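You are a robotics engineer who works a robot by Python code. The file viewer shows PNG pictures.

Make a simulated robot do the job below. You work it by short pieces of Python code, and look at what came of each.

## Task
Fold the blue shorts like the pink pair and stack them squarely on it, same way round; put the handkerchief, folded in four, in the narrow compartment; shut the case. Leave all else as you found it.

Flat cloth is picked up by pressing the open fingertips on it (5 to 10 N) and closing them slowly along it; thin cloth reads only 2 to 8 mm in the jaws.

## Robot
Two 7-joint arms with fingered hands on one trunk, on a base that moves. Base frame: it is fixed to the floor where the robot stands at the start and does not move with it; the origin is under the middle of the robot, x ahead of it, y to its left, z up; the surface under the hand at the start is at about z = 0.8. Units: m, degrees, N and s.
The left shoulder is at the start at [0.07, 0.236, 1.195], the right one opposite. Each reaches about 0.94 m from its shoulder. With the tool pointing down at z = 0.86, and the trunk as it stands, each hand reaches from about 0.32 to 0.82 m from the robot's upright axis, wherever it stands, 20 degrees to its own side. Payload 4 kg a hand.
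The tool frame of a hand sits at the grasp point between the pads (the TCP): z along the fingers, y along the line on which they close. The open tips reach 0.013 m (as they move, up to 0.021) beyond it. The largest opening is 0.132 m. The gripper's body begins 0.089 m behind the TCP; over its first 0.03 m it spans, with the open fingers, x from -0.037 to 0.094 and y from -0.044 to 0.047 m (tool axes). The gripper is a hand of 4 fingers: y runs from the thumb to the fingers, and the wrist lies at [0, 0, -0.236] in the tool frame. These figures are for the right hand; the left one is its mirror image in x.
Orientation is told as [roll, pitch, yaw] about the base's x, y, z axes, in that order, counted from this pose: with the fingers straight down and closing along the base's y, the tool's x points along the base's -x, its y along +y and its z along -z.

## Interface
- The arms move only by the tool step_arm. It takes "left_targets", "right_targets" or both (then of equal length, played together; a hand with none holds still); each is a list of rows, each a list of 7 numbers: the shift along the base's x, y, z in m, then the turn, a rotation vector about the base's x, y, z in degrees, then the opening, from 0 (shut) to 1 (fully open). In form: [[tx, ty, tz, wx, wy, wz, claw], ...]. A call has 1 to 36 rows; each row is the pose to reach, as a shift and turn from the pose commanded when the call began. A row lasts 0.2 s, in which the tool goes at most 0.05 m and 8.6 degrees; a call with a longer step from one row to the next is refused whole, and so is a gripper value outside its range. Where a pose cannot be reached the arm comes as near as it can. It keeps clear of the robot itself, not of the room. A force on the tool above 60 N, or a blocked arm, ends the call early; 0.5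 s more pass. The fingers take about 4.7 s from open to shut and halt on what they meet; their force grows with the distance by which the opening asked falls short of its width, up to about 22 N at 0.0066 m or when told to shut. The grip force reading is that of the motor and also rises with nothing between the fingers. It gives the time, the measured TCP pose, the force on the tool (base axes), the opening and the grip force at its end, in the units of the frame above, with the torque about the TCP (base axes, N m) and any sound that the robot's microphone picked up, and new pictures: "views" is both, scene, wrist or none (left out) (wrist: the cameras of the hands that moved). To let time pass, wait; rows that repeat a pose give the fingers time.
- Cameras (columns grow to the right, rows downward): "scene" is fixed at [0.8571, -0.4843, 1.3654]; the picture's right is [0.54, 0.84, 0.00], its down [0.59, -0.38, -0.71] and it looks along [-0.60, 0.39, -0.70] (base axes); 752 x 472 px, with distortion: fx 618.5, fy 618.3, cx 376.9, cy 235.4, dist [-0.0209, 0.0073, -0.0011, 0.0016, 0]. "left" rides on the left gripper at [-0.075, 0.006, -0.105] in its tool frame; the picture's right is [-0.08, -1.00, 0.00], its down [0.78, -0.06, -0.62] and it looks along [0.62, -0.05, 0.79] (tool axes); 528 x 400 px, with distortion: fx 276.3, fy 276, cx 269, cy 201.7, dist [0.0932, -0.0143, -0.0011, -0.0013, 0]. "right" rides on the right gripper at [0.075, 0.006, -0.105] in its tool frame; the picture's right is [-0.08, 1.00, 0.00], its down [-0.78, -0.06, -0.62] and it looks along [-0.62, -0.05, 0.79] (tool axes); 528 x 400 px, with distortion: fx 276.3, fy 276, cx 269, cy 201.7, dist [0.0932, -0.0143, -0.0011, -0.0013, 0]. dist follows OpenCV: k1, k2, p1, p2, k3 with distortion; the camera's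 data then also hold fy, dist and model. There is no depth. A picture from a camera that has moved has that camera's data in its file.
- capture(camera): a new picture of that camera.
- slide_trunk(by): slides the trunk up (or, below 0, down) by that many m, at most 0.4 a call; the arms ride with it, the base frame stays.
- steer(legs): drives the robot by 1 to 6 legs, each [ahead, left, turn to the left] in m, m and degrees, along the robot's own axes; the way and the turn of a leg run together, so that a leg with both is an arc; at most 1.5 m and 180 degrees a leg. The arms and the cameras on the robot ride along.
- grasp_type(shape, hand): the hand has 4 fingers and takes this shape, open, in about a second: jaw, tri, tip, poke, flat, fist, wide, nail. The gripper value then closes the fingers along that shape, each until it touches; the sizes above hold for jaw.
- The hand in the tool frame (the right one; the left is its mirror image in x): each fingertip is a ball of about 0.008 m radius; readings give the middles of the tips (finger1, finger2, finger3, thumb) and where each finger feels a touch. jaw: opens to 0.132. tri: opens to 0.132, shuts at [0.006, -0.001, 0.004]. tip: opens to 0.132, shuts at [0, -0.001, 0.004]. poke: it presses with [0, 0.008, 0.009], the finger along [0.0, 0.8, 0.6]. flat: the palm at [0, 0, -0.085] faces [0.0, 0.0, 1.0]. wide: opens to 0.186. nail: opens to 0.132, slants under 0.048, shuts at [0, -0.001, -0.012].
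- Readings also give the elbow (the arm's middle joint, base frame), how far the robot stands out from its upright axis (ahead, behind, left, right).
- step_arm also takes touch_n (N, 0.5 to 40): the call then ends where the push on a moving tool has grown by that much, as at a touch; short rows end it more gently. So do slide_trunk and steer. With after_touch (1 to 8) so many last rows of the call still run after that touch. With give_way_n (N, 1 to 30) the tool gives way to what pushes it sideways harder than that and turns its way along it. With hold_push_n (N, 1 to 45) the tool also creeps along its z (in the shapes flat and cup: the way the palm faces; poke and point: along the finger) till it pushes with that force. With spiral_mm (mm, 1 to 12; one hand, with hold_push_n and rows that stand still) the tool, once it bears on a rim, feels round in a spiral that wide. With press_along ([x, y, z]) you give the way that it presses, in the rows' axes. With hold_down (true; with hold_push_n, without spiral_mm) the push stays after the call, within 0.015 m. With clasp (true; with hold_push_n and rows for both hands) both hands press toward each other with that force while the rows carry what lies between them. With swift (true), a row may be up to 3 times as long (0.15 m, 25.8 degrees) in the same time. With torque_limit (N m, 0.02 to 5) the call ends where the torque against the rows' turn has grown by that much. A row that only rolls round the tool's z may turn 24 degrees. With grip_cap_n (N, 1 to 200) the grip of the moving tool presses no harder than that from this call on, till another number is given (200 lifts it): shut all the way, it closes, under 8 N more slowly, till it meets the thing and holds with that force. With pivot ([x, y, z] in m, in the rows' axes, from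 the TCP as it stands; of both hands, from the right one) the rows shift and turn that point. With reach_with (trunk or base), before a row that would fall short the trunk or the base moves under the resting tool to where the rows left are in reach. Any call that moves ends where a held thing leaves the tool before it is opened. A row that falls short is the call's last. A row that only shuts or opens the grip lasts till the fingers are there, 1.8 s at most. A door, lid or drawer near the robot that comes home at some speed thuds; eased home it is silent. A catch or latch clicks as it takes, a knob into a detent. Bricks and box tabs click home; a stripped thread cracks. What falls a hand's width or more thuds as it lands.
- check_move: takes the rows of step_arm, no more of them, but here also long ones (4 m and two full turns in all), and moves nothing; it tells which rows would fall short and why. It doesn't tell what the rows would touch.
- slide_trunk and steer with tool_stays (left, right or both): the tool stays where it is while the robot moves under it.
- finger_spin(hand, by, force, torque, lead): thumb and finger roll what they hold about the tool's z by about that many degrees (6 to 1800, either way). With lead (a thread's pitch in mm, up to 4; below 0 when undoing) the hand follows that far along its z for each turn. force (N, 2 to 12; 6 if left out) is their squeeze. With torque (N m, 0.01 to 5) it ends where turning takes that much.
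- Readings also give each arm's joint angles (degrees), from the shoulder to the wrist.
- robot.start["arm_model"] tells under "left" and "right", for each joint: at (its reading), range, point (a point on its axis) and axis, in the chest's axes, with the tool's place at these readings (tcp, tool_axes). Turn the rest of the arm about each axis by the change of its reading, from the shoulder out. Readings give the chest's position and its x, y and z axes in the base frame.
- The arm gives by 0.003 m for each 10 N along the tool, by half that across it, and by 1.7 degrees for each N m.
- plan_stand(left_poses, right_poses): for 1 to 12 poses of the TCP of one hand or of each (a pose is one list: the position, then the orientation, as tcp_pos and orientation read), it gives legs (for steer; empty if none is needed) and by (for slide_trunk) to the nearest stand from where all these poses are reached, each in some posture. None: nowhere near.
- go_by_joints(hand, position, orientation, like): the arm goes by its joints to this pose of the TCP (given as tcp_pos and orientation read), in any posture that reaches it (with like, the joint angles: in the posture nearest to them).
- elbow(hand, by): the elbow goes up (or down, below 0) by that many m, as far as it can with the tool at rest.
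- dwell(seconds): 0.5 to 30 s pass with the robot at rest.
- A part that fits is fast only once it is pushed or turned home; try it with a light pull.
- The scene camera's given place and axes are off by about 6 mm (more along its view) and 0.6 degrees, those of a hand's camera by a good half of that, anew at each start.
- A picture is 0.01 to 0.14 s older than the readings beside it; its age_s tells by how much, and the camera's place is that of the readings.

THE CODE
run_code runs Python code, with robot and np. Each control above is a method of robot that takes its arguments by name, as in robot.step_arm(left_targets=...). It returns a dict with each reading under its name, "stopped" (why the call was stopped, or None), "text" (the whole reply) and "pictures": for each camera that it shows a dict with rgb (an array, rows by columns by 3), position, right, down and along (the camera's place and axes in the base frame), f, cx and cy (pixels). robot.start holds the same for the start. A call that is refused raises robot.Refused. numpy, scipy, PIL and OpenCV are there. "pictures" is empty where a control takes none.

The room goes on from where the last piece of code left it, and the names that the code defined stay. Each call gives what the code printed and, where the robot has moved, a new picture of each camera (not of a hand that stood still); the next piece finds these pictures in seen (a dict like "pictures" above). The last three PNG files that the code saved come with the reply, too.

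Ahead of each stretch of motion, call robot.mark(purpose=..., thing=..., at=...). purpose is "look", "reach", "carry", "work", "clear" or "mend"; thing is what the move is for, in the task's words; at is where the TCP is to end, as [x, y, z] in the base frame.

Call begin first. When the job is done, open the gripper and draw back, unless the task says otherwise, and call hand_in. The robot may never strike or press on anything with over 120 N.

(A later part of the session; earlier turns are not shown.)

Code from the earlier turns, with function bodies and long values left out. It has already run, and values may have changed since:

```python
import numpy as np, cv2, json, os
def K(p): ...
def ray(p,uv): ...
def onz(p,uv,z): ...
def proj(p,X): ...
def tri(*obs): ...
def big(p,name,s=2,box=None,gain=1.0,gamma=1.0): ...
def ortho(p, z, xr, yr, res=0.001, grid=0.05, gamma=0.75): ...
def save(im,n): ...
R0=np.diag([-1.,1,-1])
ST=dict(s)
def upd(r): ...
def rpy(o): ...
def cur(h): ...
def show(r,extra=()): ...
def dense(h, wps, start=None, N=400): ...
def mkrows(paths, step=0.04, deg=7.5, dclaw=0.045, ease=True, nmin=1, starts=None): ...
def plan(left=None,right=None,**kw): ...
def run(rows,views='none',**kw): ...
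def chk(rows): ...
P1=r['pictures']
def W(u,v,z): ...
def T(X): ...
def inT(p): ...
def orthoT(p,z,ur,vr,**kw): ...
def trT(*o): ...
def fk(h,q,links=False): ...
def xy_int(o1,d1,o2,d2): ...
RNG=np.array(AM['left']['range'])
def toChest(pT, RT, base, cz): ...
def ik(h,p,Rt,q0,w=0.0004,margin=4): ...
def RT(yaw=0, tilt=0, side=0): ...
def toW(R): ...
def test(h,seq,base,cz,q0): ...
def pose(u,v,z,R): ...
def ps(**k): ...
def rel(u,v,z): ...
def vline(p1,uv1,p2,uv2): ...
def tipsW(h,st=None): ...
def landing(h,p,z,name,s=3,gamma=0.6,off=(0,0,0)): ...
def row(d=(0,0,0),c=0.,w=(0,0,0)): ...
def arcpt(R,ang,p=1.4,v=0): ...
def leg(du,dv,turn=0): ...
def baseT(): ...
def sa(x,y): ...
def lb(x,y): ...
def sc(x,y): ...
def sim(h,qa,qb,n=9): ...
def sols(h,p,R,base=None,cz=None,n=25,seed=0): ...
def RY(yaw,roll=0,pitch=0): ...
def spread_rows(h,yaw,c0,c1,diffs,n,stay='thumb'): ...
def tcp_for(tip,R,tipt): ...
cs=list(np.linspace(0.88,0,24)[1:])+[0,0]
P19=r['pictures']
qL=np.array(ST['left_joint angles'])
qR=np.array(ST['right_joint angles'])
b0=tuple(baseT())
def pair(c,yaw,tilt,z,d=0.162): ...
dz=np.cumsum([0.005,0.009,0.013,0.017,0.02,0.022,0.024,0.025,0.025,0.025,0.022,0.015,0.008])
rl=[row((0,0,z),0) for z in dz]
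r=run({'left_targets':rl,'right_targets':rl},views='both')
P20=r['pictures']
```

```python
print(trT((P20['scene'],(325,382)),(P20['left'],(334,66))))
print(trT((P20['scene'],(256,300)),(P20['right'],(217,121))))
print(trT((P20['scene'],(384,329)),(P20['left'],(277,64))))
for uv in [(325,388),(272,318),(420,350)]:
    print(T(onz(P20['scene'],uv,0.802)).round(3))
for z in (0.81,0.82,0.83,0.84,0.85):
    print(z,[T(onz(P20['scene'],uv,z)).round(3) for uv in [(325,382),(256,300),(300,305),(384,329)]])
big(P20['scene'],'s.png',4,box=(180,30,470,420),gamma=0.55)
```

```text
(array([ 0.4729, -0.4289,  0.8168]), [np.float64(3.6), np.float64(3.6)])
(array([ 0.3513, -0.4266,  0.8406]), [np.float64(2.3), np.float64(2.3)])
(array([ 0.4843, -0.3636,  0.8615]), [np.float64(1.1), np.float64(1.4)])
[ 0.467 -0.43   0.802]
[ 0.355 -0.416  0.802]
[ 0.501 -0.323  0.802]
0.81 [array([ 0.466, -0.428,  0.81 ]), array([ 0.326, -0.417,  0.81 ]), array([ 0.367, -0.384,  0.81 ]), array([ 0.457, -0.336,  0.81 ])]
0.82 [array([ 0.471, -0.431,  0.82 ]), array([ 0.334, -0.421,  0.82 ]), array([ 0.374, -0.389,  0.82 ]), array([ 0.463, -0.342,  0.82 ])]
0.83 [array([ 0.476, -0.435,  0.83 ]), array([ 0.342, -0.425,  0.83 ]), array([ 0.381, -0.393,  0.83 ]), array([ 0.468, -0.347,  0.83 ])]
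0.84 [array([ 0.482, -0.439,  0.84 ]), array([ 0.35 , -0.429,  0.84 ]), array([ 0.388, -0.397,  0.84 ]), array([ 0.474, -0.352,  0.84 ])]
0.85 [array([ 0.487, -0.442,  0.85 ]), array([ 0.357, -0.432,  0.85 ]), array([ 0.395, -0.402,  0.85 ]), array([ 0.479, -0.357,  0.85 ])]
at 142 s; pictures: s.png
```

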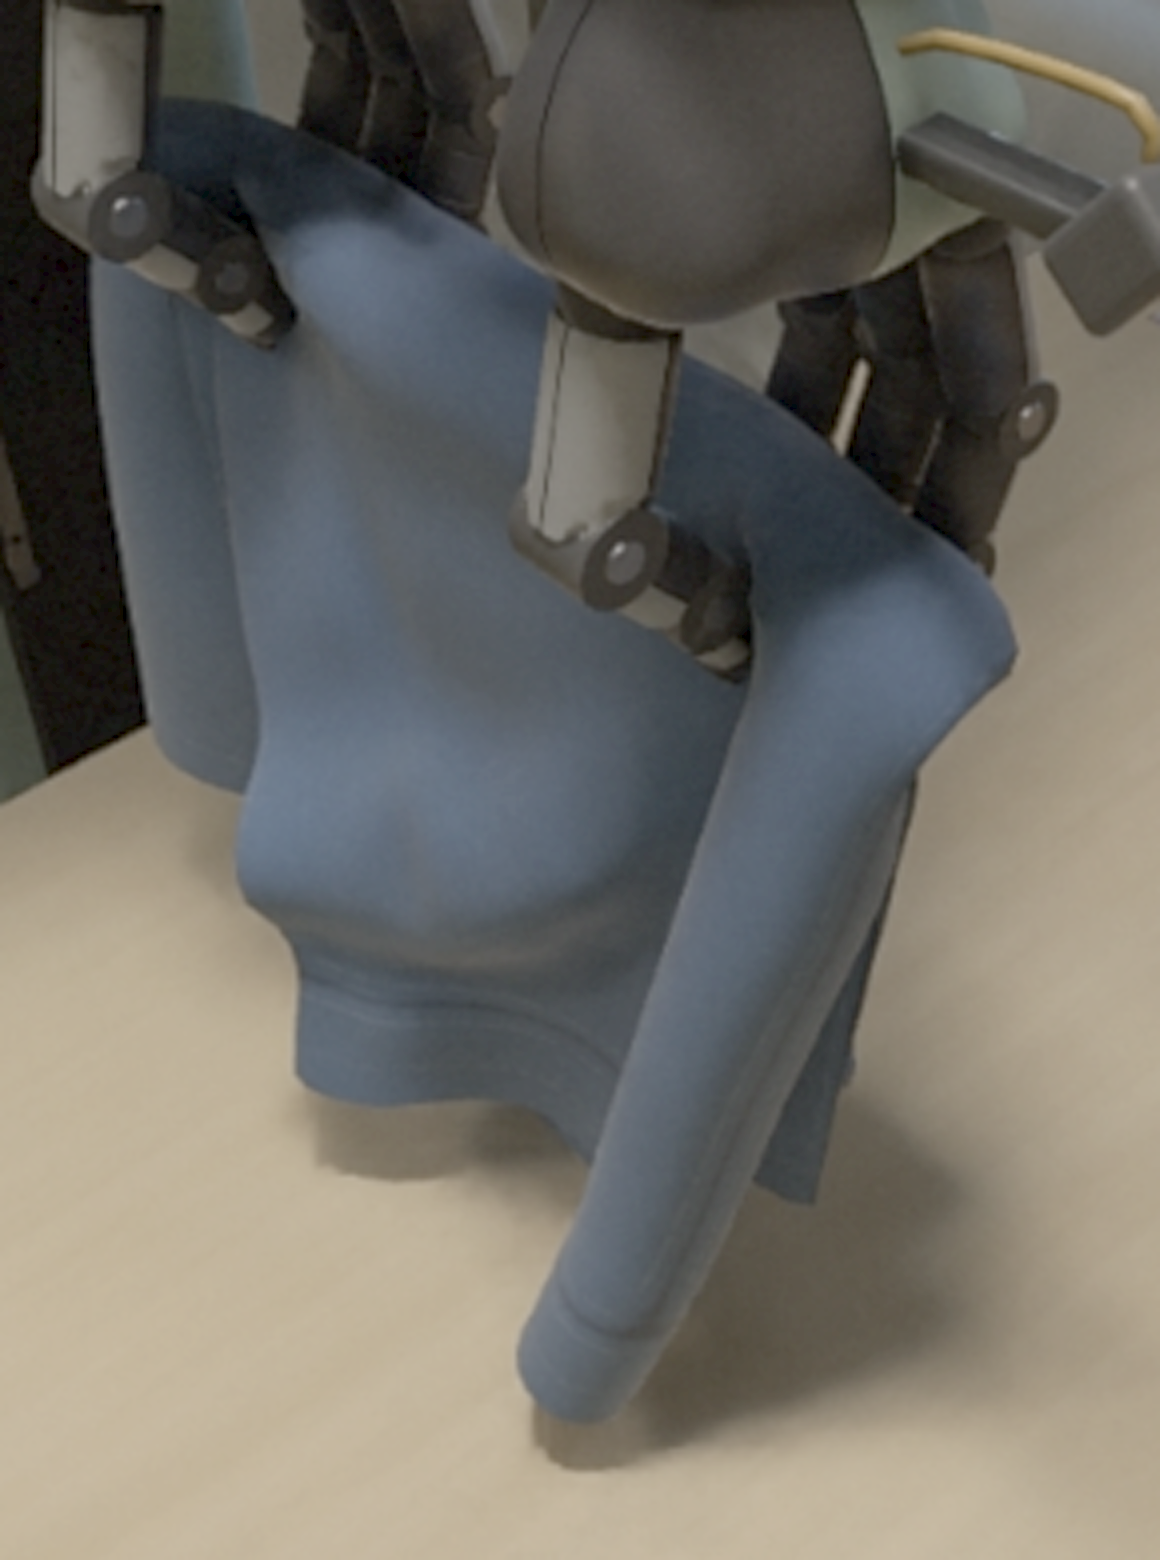

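```python
D=0.162
def pairw(c,yaw,tilt,z,d=D,off=2.1):
    e=np.array([np.cos(np.radians(yaw+off)),np.sin(np.radians(yaw+off))])*d/2
    R=toW(RY(yaw,-tilt))
    return (W(*np.r_[np.array(c)+e,z]),R,0),(W(*np.r_[np.array(c)-e,z]),R,0)
print((RY(90,-20).as_matrix()@R0).round(2))
seq=[pairw((0.389+0.098*f,-0.363+0.136*f),75*f,0,1.048+0.112*np.sin(f*np.pi/2)) for f in np.linspace(0,1,7)[1:]]
rows=plan(left=[a[0] for a in seq],right=[a[1] for a in seq],step=0.03,deg=6)
c=robot.check_move(**rows);print(c['text'][:600]);print(len(rows['left_targets']))
if 'every row is in reach' in c['text']:
    robot.mark(purpose='carry',thing='blue shorts',at=list(W(0.75,0.23,1.15)))
    r=run(rows,views='both');show(r);P21=r['pictures']
    big(P21['scene'],'s.png',2,gamma=0.7)
```

```text
[[-0.   -0.94  0.34]
 [-1.    0.   -0.  ]
 [ 0.   -0.34 -0.94]]
every row is in reach
left fingertips at the last pose, as now bent (base frame): [[0.514, -0.034, 1.157], [0.509, -0.057, 1.155], [0.51, -0.08, 1.156], [0.532, -0.059, 1.158]]
right fingertips at the last pose, as now bent (base frame): [[0.501, -0.243, 1.156], [0.499, -0.219, 1.155], [0.504, -0.197, 1.156], [0.523, -0.221, 1.159]]
14
t 148.2 stopped: None
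left tcp_pos=[0.5233, -0.0575, 1.1601] orientation=[-0.1, -0.2, 85.0] force=[-0.4, -1.0, -1.4] finger_gap=0.0085 grasp_force=14.1 joint angles=[145.7, 16.9, -134.4, 85.0, -75.0, 53.3, -41.6] elbow=[0.2431, 0.0741, 1.4628]
right tcp_pos=[0.5141, -0.2202, 1.16] orientation=[0.1, -0.1, 84.9] force=[-0.2, 1.1, -0.8] finger_gap=0.0108 grasp_force=14.4 joint angles=[144.4, -6.2, -130.7, 73.8, -61.6, 64.1, -8.0] elbow=[0.254, -0.415, 1.4619]
base [-0.0308, -0.2417, 0.3] chest [-0.0289, -0.2425, 1.1947]
left joints allow a turn about the tool's z of [140.0, -210.0]
right joints allow a turn about the tool's z of [30.0, -190.0]
at 148 s; pictures: scene, right, left, s.png
```

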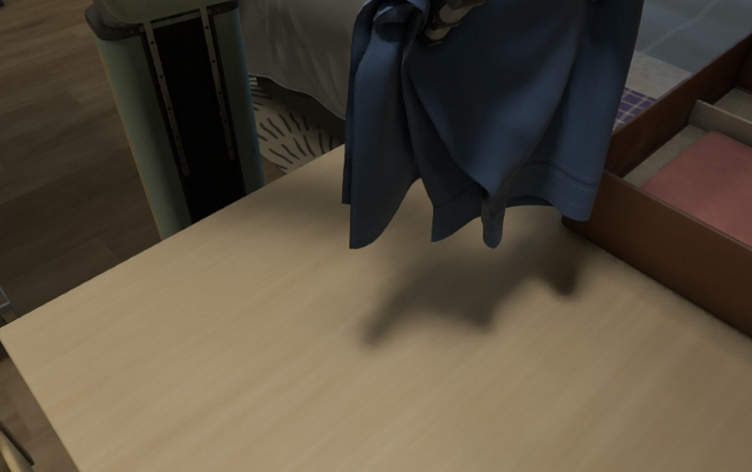

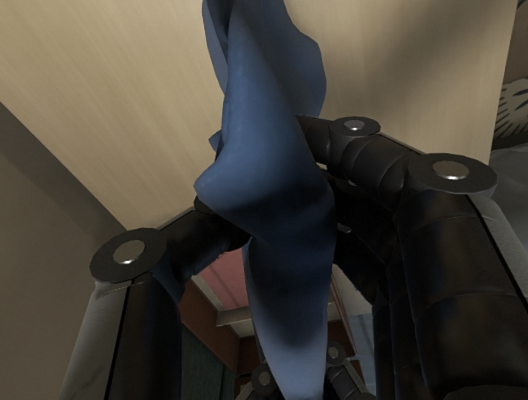

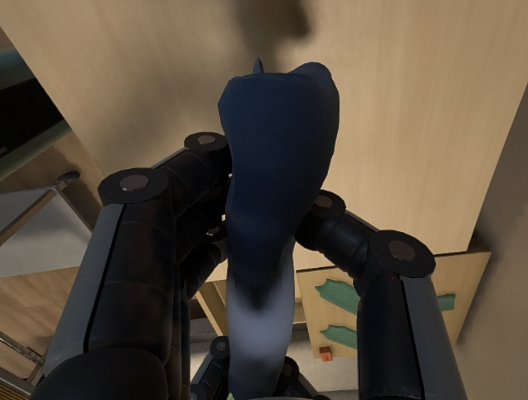

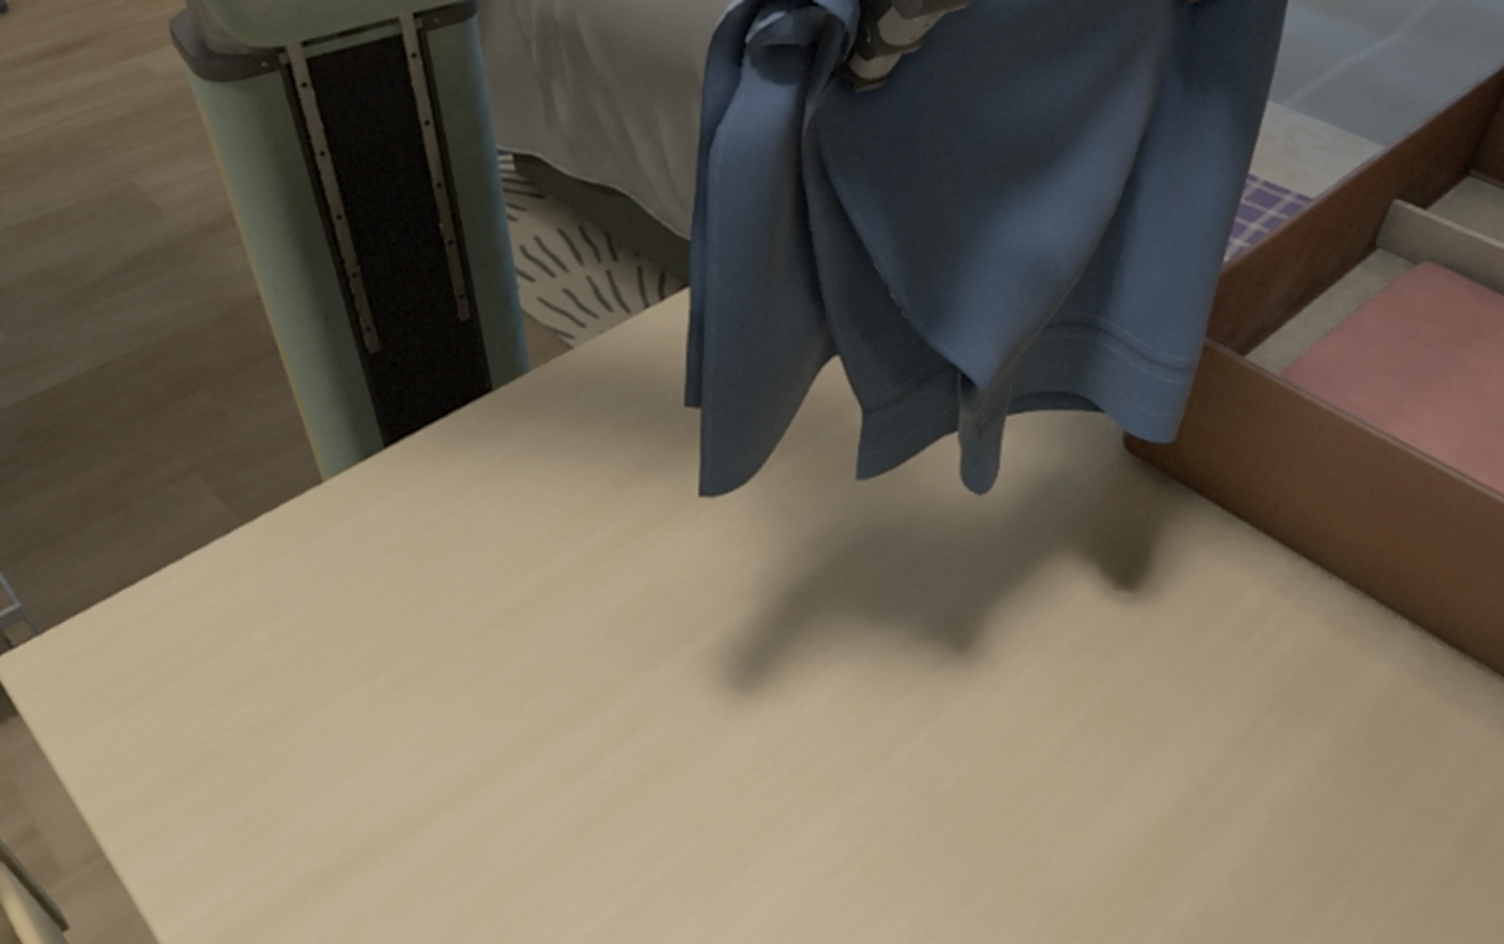

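```python
lg=leg(0.142,0.25,12.7);print(lg)
r=robot.steer(legs=[lg]);upd(r);show(r);print(baseT())
P22={c:robot.capture(camera=c)['pictures'][c] for c in ['scene','left','right']}
for h in('left','right'):print(T(ST[h+'_tcp_pos']).round(3))
big(P22['scene'],'s.png',2,gamma=0.7);big(P22['left'],'l.png',2,gamma=0.6);big(P22['right'],'r.png',2,gamma=0.6)
```

```text
[0.12740921150073134, 0.2583992610101703, 12.7]
t 152.1 stopped: None
left tcp_pos=[0.5664, 0.3339, 1.1603] orientation=[-0.1, -0.2, 97.8] force=[0.9, -0.9, -1.8] finger_gap=0.0085 grasp_force=14.1 joint angles=[145.8, 16.9, -134.4, 85.0, -75.0, 53.4, -41.6] elbow=[0.264, 0.4, 1.4628]
right tcp_pos=[0.5937, 0.1733, 1.1599] orientation=[0.1, -0.1, 97.6] force=[-0.7, 0.9, -1.2] finger_gap=0.0108 grasp_force=13.8 joint angles=[144.4, -6.2, -130.7, 73.9, -61.6, 64.1, -8.0] elbow=[0.383, -0.075, 1.4619]
base [0.0641, 0.0286, 13.1] chest [0.069, 0.0315, 1.1949]
[0.068 0.017 3.1  ]
[0.616 0.23  1.16 ]
[0.615 0.068 1.16 ]
at 153 s; pictures: scene, right, left, s.png, l.png, r.png
```

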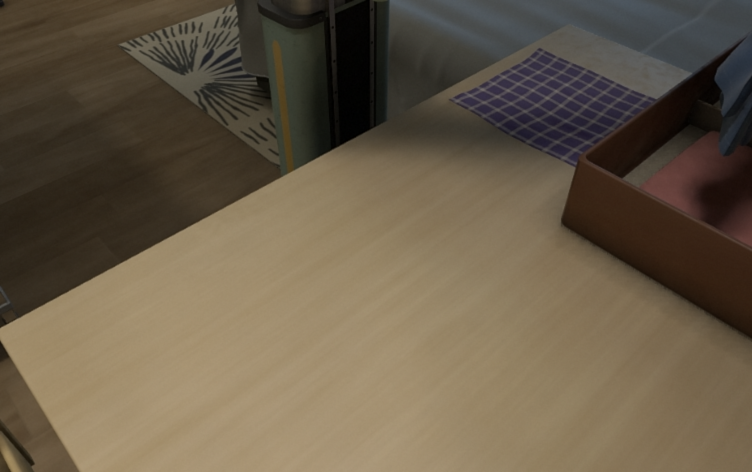

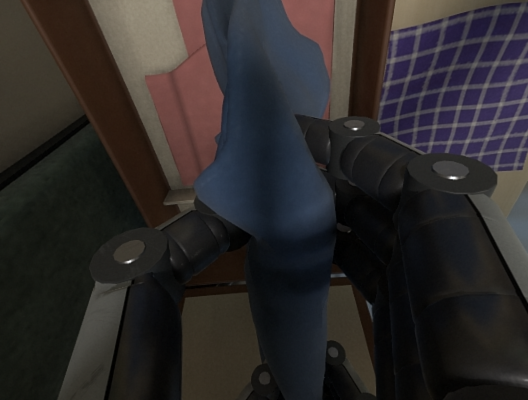

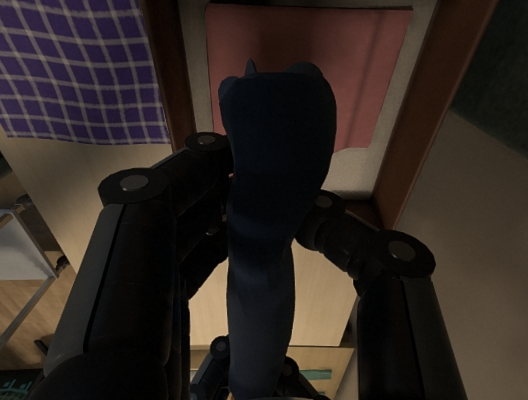

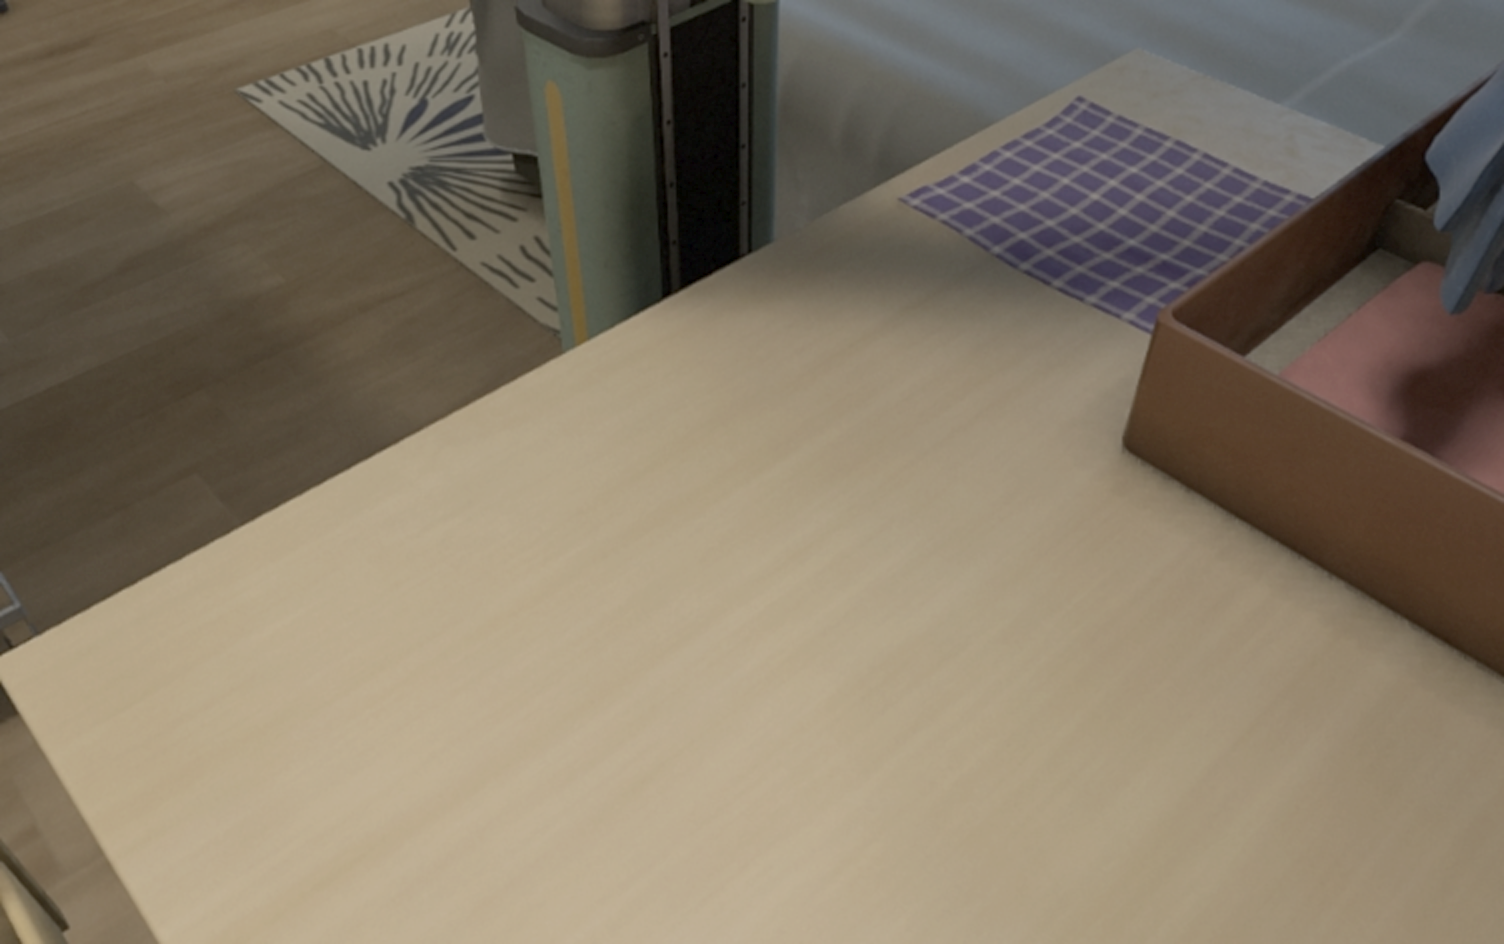

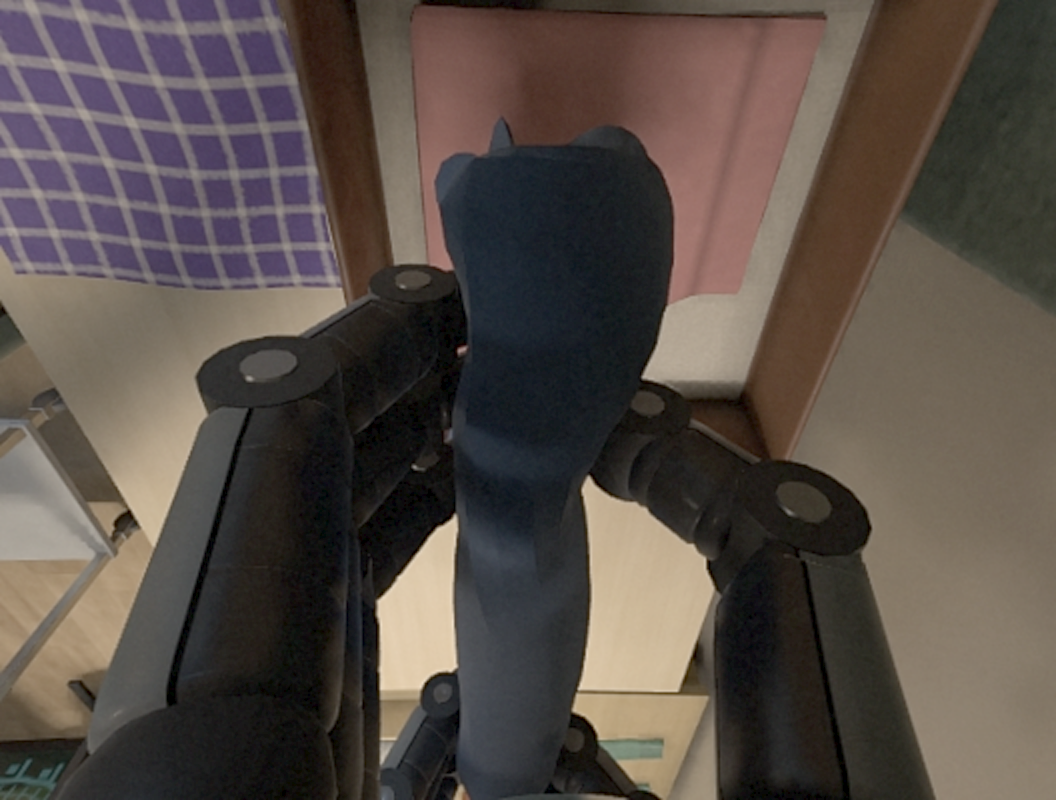

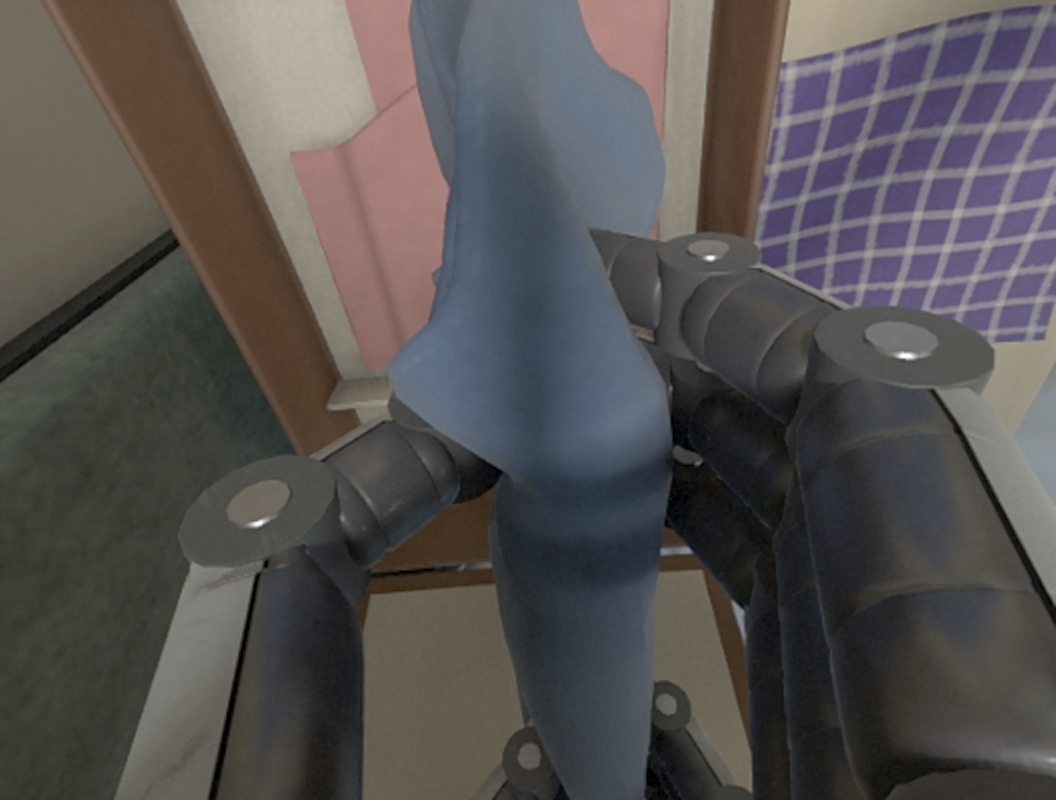

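```python
L_,R_=P22['left'],P22['right']
print('waist outer corner',trT((L_,(369,146.5)),(R_,(145.5,75.5))))
print('near-left corner',trT((L_,(206,3)),(P22['scene'],(712,131))))
for nm,p,uv in [('near-left',L_,(206,3)),('waist-left',L_,(412.5,8.5)),('waist-right',L_,(369,146.5)),('near edge',L_,(213,130)),('near edge R',R_,(333,5)),('waist-right R',R_,(145.5,75.5)),('waist-left R',R_,(183,184))]:
    print(nm,[T(onz(p,uv,z)).round(3) for z in (0.815,0.825)])
for nm,p,uv,z in [('floor far right',L_,(372,199),0.808),('floor far',L_,(437,2),0.808),('rim far',L_,(497,2),0.911),('rim far',L_,(398,228),0.911),('rim near in',L_,(145,2),0.911),('floor near',L_,(180,4),0.808),('floor near',L_,(196,130),0.808),('rim near out R',R_,(392,5),0.911),('near in R',R_,(384,5),0.911),('floor near R',R_,(356,5),0.808)]:
    print(nm,T(onz(p,uv,z)).round(3))
a=orthoT(L_,0.82,(0.42,0.9),(-0.1,0.36),gamma=0.6);b=orthoT(R_,0.82,(0.42,0.9),(-0.1,0.36),gamma=0.6);c=orthoT(P1['left'],0.82,(0.42,0.9),(-0.1,0.36),gamma=0.6)
save(np.hstack([a,b,c]),'o.png')
```

```text
waist outer corner (array([0.7986, 0.0847, 0.8177]), [np.float64(0.7), np.float64(0.8)])
near-left corner (array([0.5337, 0.2748, 0.8249]), [np.float64(1.7), np.float64(1.5)])
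near-left [array([0.534, 0.274, 0.815]), array([0.536, 0.275, 0.825])]
waist-left [array([0.8  , 0.276, 0.815]), array([0.796, 0.277, 0.825])]
waist-right [array([0.798, 0.084, 0.815]), array([0.794, 0.089, 0.825])]
near edge [array([0.526, 0.105, 0.815]), array([0.528, 0.11 , 0.825])]
near edge R [array([0.527, 0.033, 0.815]), array([0.528, 0.033, 0.825])]
waist-right R [array([0.801, 0.085, 0.815]), array([0.797, 0.083, 0.825])]
waist-left R [array([0.809, 0.28 , 0.815]), array([0.805, 0.274, 0.825])]
floor far right [ 0.838 -0.037  0.808]
floor far [0.832 0.282 0.808]
rim far [0.84  0.287 0.911]
rim far [ 0.848 -0.021  0.911]
rim near in [0.49  0.278 0.911]
floor near [0.499 0.271 0.808]
floor near [0.495 0.101 0.808]
rim near out R [0.485 0.033 0.911]
near in R [0.493 0.032 0.911]
floor near R [0.496 0.038 0.808]
at 153 s; pictures: o.png
```

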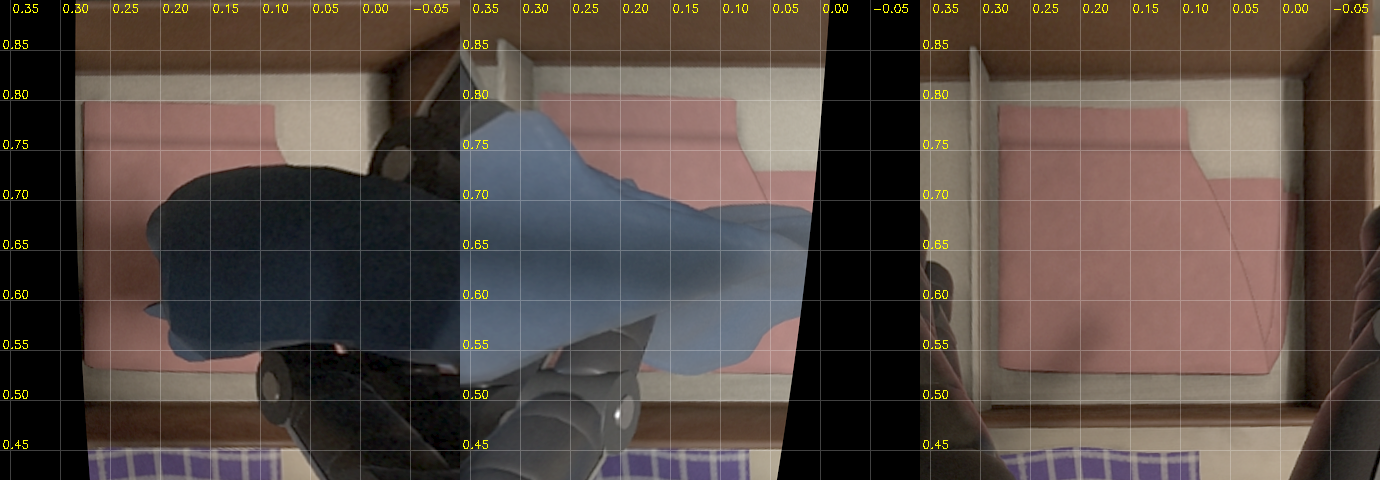

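```python
vc=0.229-D/2
seq=[pairw((0.72,vc),88,14,1.165),pairw((0.81,vc),88,28,1.155),pairw((0.815,vc),88,30,1.12),pairw((0.79,vc),88,28,1.065),pairw((0.765,vc),88,26,1.015)]
rows=plan(left=[a[0] for a in seq],right=[a[1] for a in seq],step=0.025,deg=5)
c=robot.check_move(**rows);print(c['text'][:900]);print(len(rows['left_targets']))
if 'every row is in reach' in c['text']:
    robot.mark(purpose='carry',thing='blue shorts',at=list(W(0.59,0.229,0.85)))
    r=run(rows,views='both');show(r);P23=r['pictures']
    big(P23['scene'],'s.png',2,gamma=0.7);big(P23['left'],'l.png',2,gamma=0.55);big(P23['right'],'r.png',2,gamma=0.6)
```

```text
every row is in reach
left fingertips at the last pose, as now bent (base frame): [[0.703, 0.379, 1.007], [0.703, 0.356, 1.004], [0.709, 0.334, 1.007], [0.722, 0.359, 1.017]]
right fingertips at the last pose, as now bent (base frame): [[0.737, 0.175, 1.007], [0.731, 0.197, 1.004], [0.73, 0.22, 1.006], [0.75, 0.2, 1.018]]
16
t 158.1 stopped: None
left tcp_pos=[0.7137, 0.358, 1.0146] orientation=[-26.2, -0.1, 98.1] force=[0.6, -0.4, -1.4] finger_gap=0.0079 grasp_force=14.0 joint angles=[123.2, 25.8, -125.8, 88.0, -55.5, 8.2, -32.0] elbow=[0.323, 0.463, 1.357]
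right tcp_pos=[0.7418, 0.1985, 1.0146] orientation=[-25.9, -0.3, 98.0] force=[-0.2, 0.3, -0.9] finger_gap=0.0083 grasp_force=14.3 joint angles=[119.1, -1.5, -120.2, 71.5, -63.8, 11.6, -10.4] elbow=[0.4811, -0.0781, 1.35]
base [0.0641, 0.0285, 13.1] chest [0.07, 0.0316, 1.195]
left joints allow a turn about the tool's z of [150.0, -220.0]
right joints allow a turn about the tool's z of [190.0, -180.0]
at 158 s; pictures: scene, right, left, s.png, l.png, r.png
```

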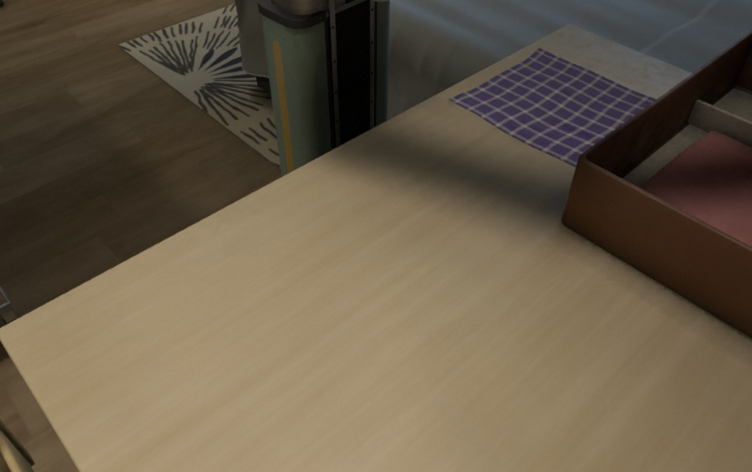

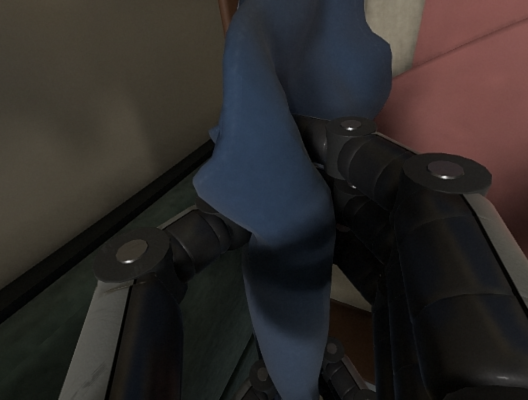

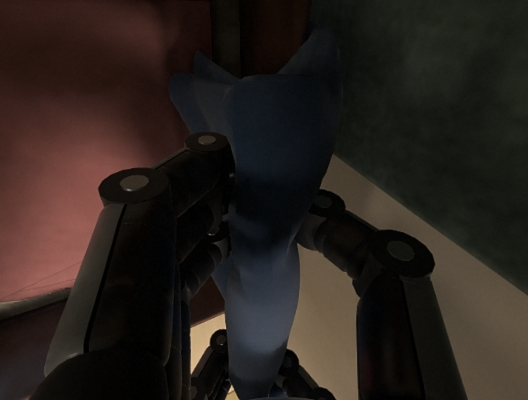

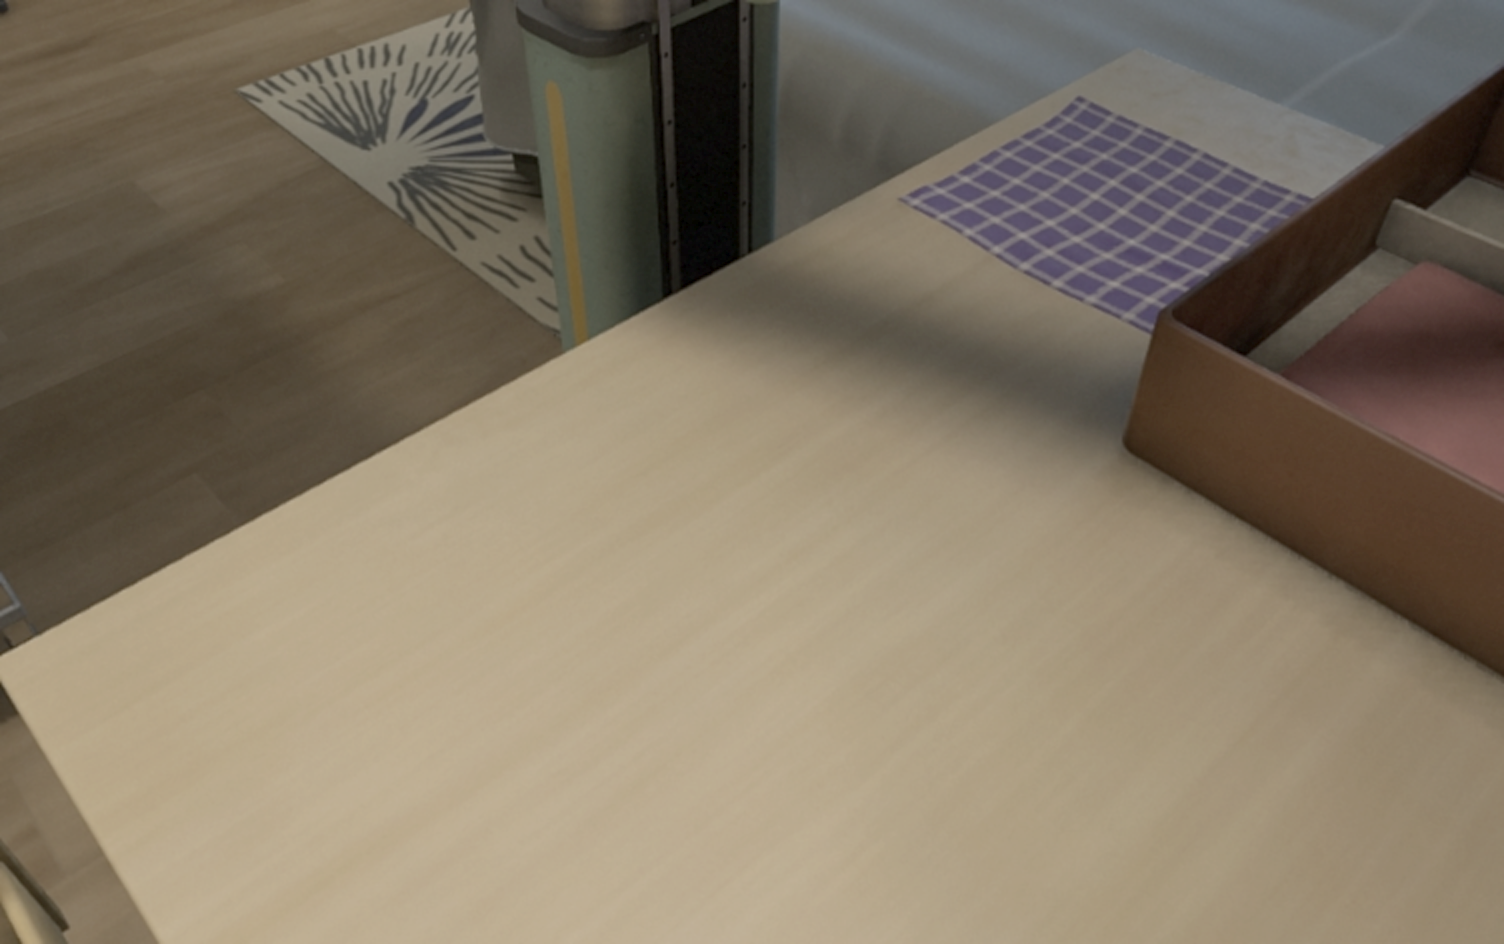

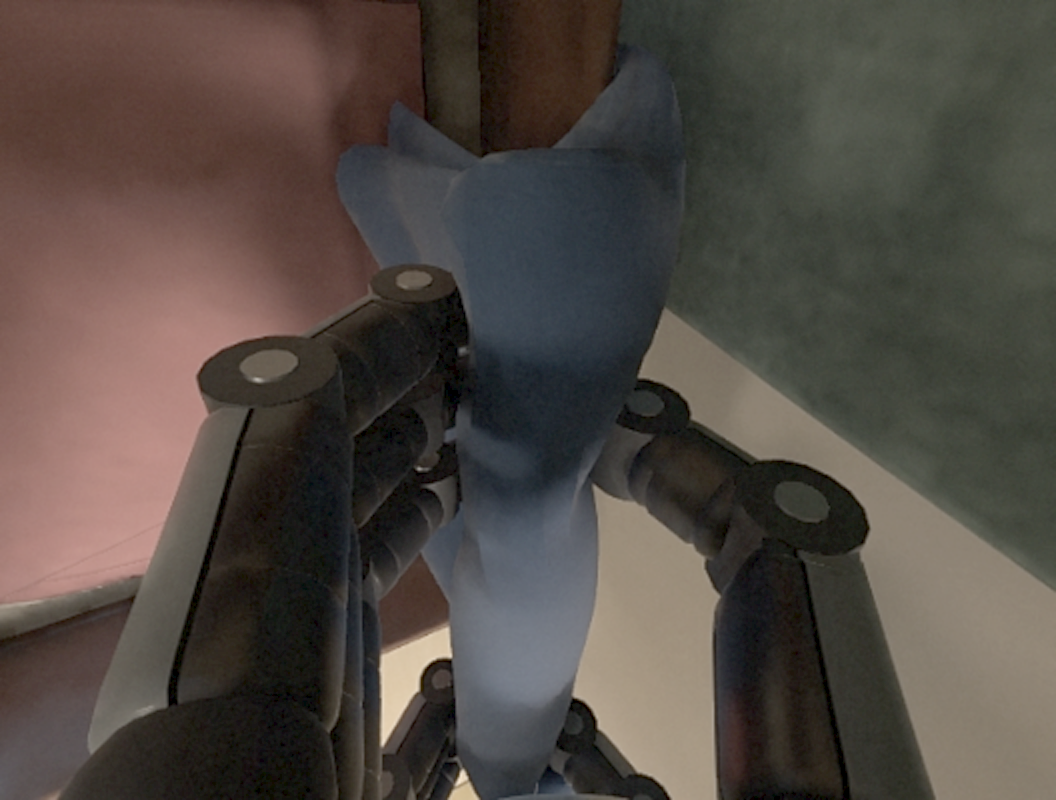

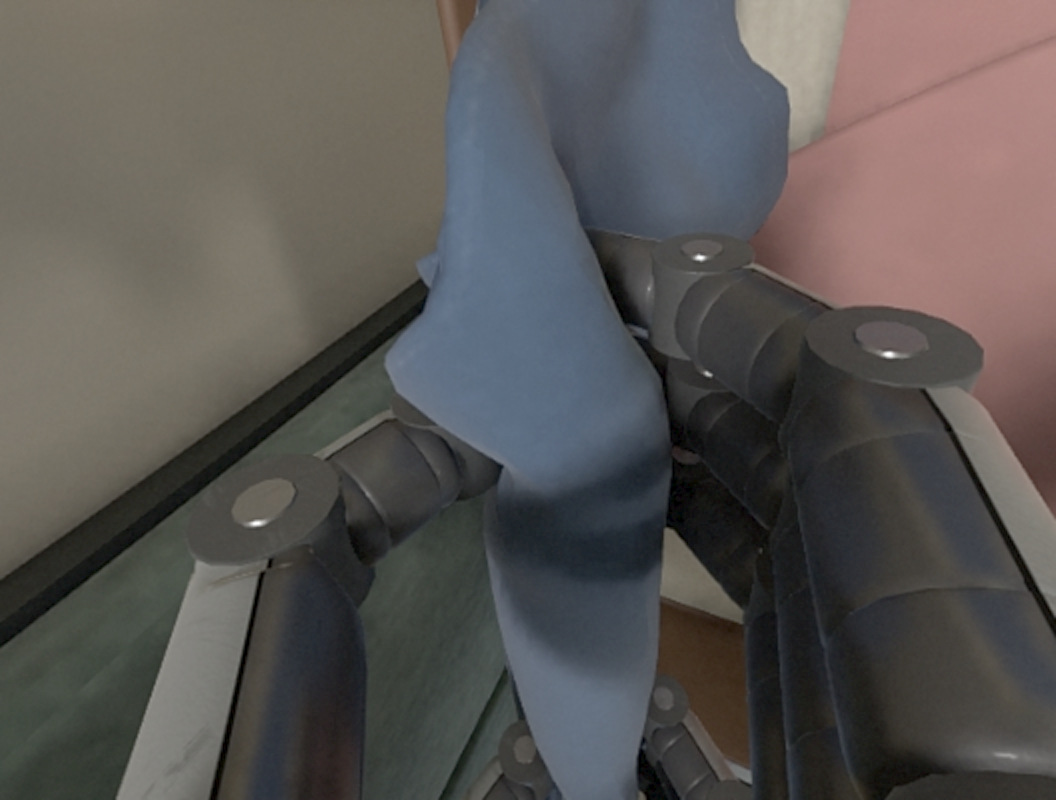

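```python
seq=[pairw((0.735,vc),88,26,0.98),pairw((0.695,vc),88,26,0.94),pairw((0.655,vc),88,26,0.90),pairw((0.625,vc),88,26,0.875)]
rows=plan(left=[a[0] for a in seq],right=[a[1] for a in seq],step=0.016,deg=5)
c=robot.check_move(**rows);print(c['text'][:900]);print(len(rows['left_targets']))
if 'every row is in reach' in c['text']:
    r=run(rows,views='both');show(r);P24=r['pictures']
    big(P24['scene'],'s.png',3,box=(500,0,752,340),gamma=0.55);big(P24['left'],'l.png',2,gamma=0.55);big(P24['right'],'r.png',2,gamma=0.6)
    print(T(ST['left_elbow']))
```

```text
every row is in reach
left fingertips at the last pose, as now bent (base frame): [[0.565, 0.355, 0.867], [0.565, 0.332, 0.865], [0.571, 0.31, 0.867], [0.583, 0.335, 0.877]]
right fingertips at the last pose, as now bent (base frame): [[0.6, 0.151, 0.868], [0.593, 0.173, 0.864], [0.593, 0.196, 0.867], [0.612, 0.176, 0.877]]
14
t 162.8 stopped: None
left tcp_pos=[0.5749, 0.334, 0.8752] orientation=[-25.8, 0.0, 98.0] force=[0.5, -0.1, -0.5] finger_gap=0.0078 grasp_force=13.6 joint angles=[111.4, 38.7, -124.1, 117.9, -55.6, -18.9, -20.8] elbow=[0.3012, 0.5289, 1.284]
right tcp_pos=[0.6034, 0.1745, 0.8755] orientation=[-26.2, 0.1, 98.1] force=[0.2, 0.5, -0.2] finger_gap=0.0079 grasp_force=14.2 joint angles=[111.2, 0.2, -120.3, 101.5, -63.4, -10.5, 15.0] elbow=[0.5009, -0.0839, 1.3061]
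base [0.0641, 0.0285, 13.1] chest [0.0688, 0.0315, 1.1949]
left joints allow a turn about the tool's z of [150.0, -200.0]
right joints allow a turn about the tool's z of [160.0, -170.0]
[0.38846662 0.46856199 1.284     ]
at 163 s; pictures: scene, right, left, s.png, l.png, r.png
```

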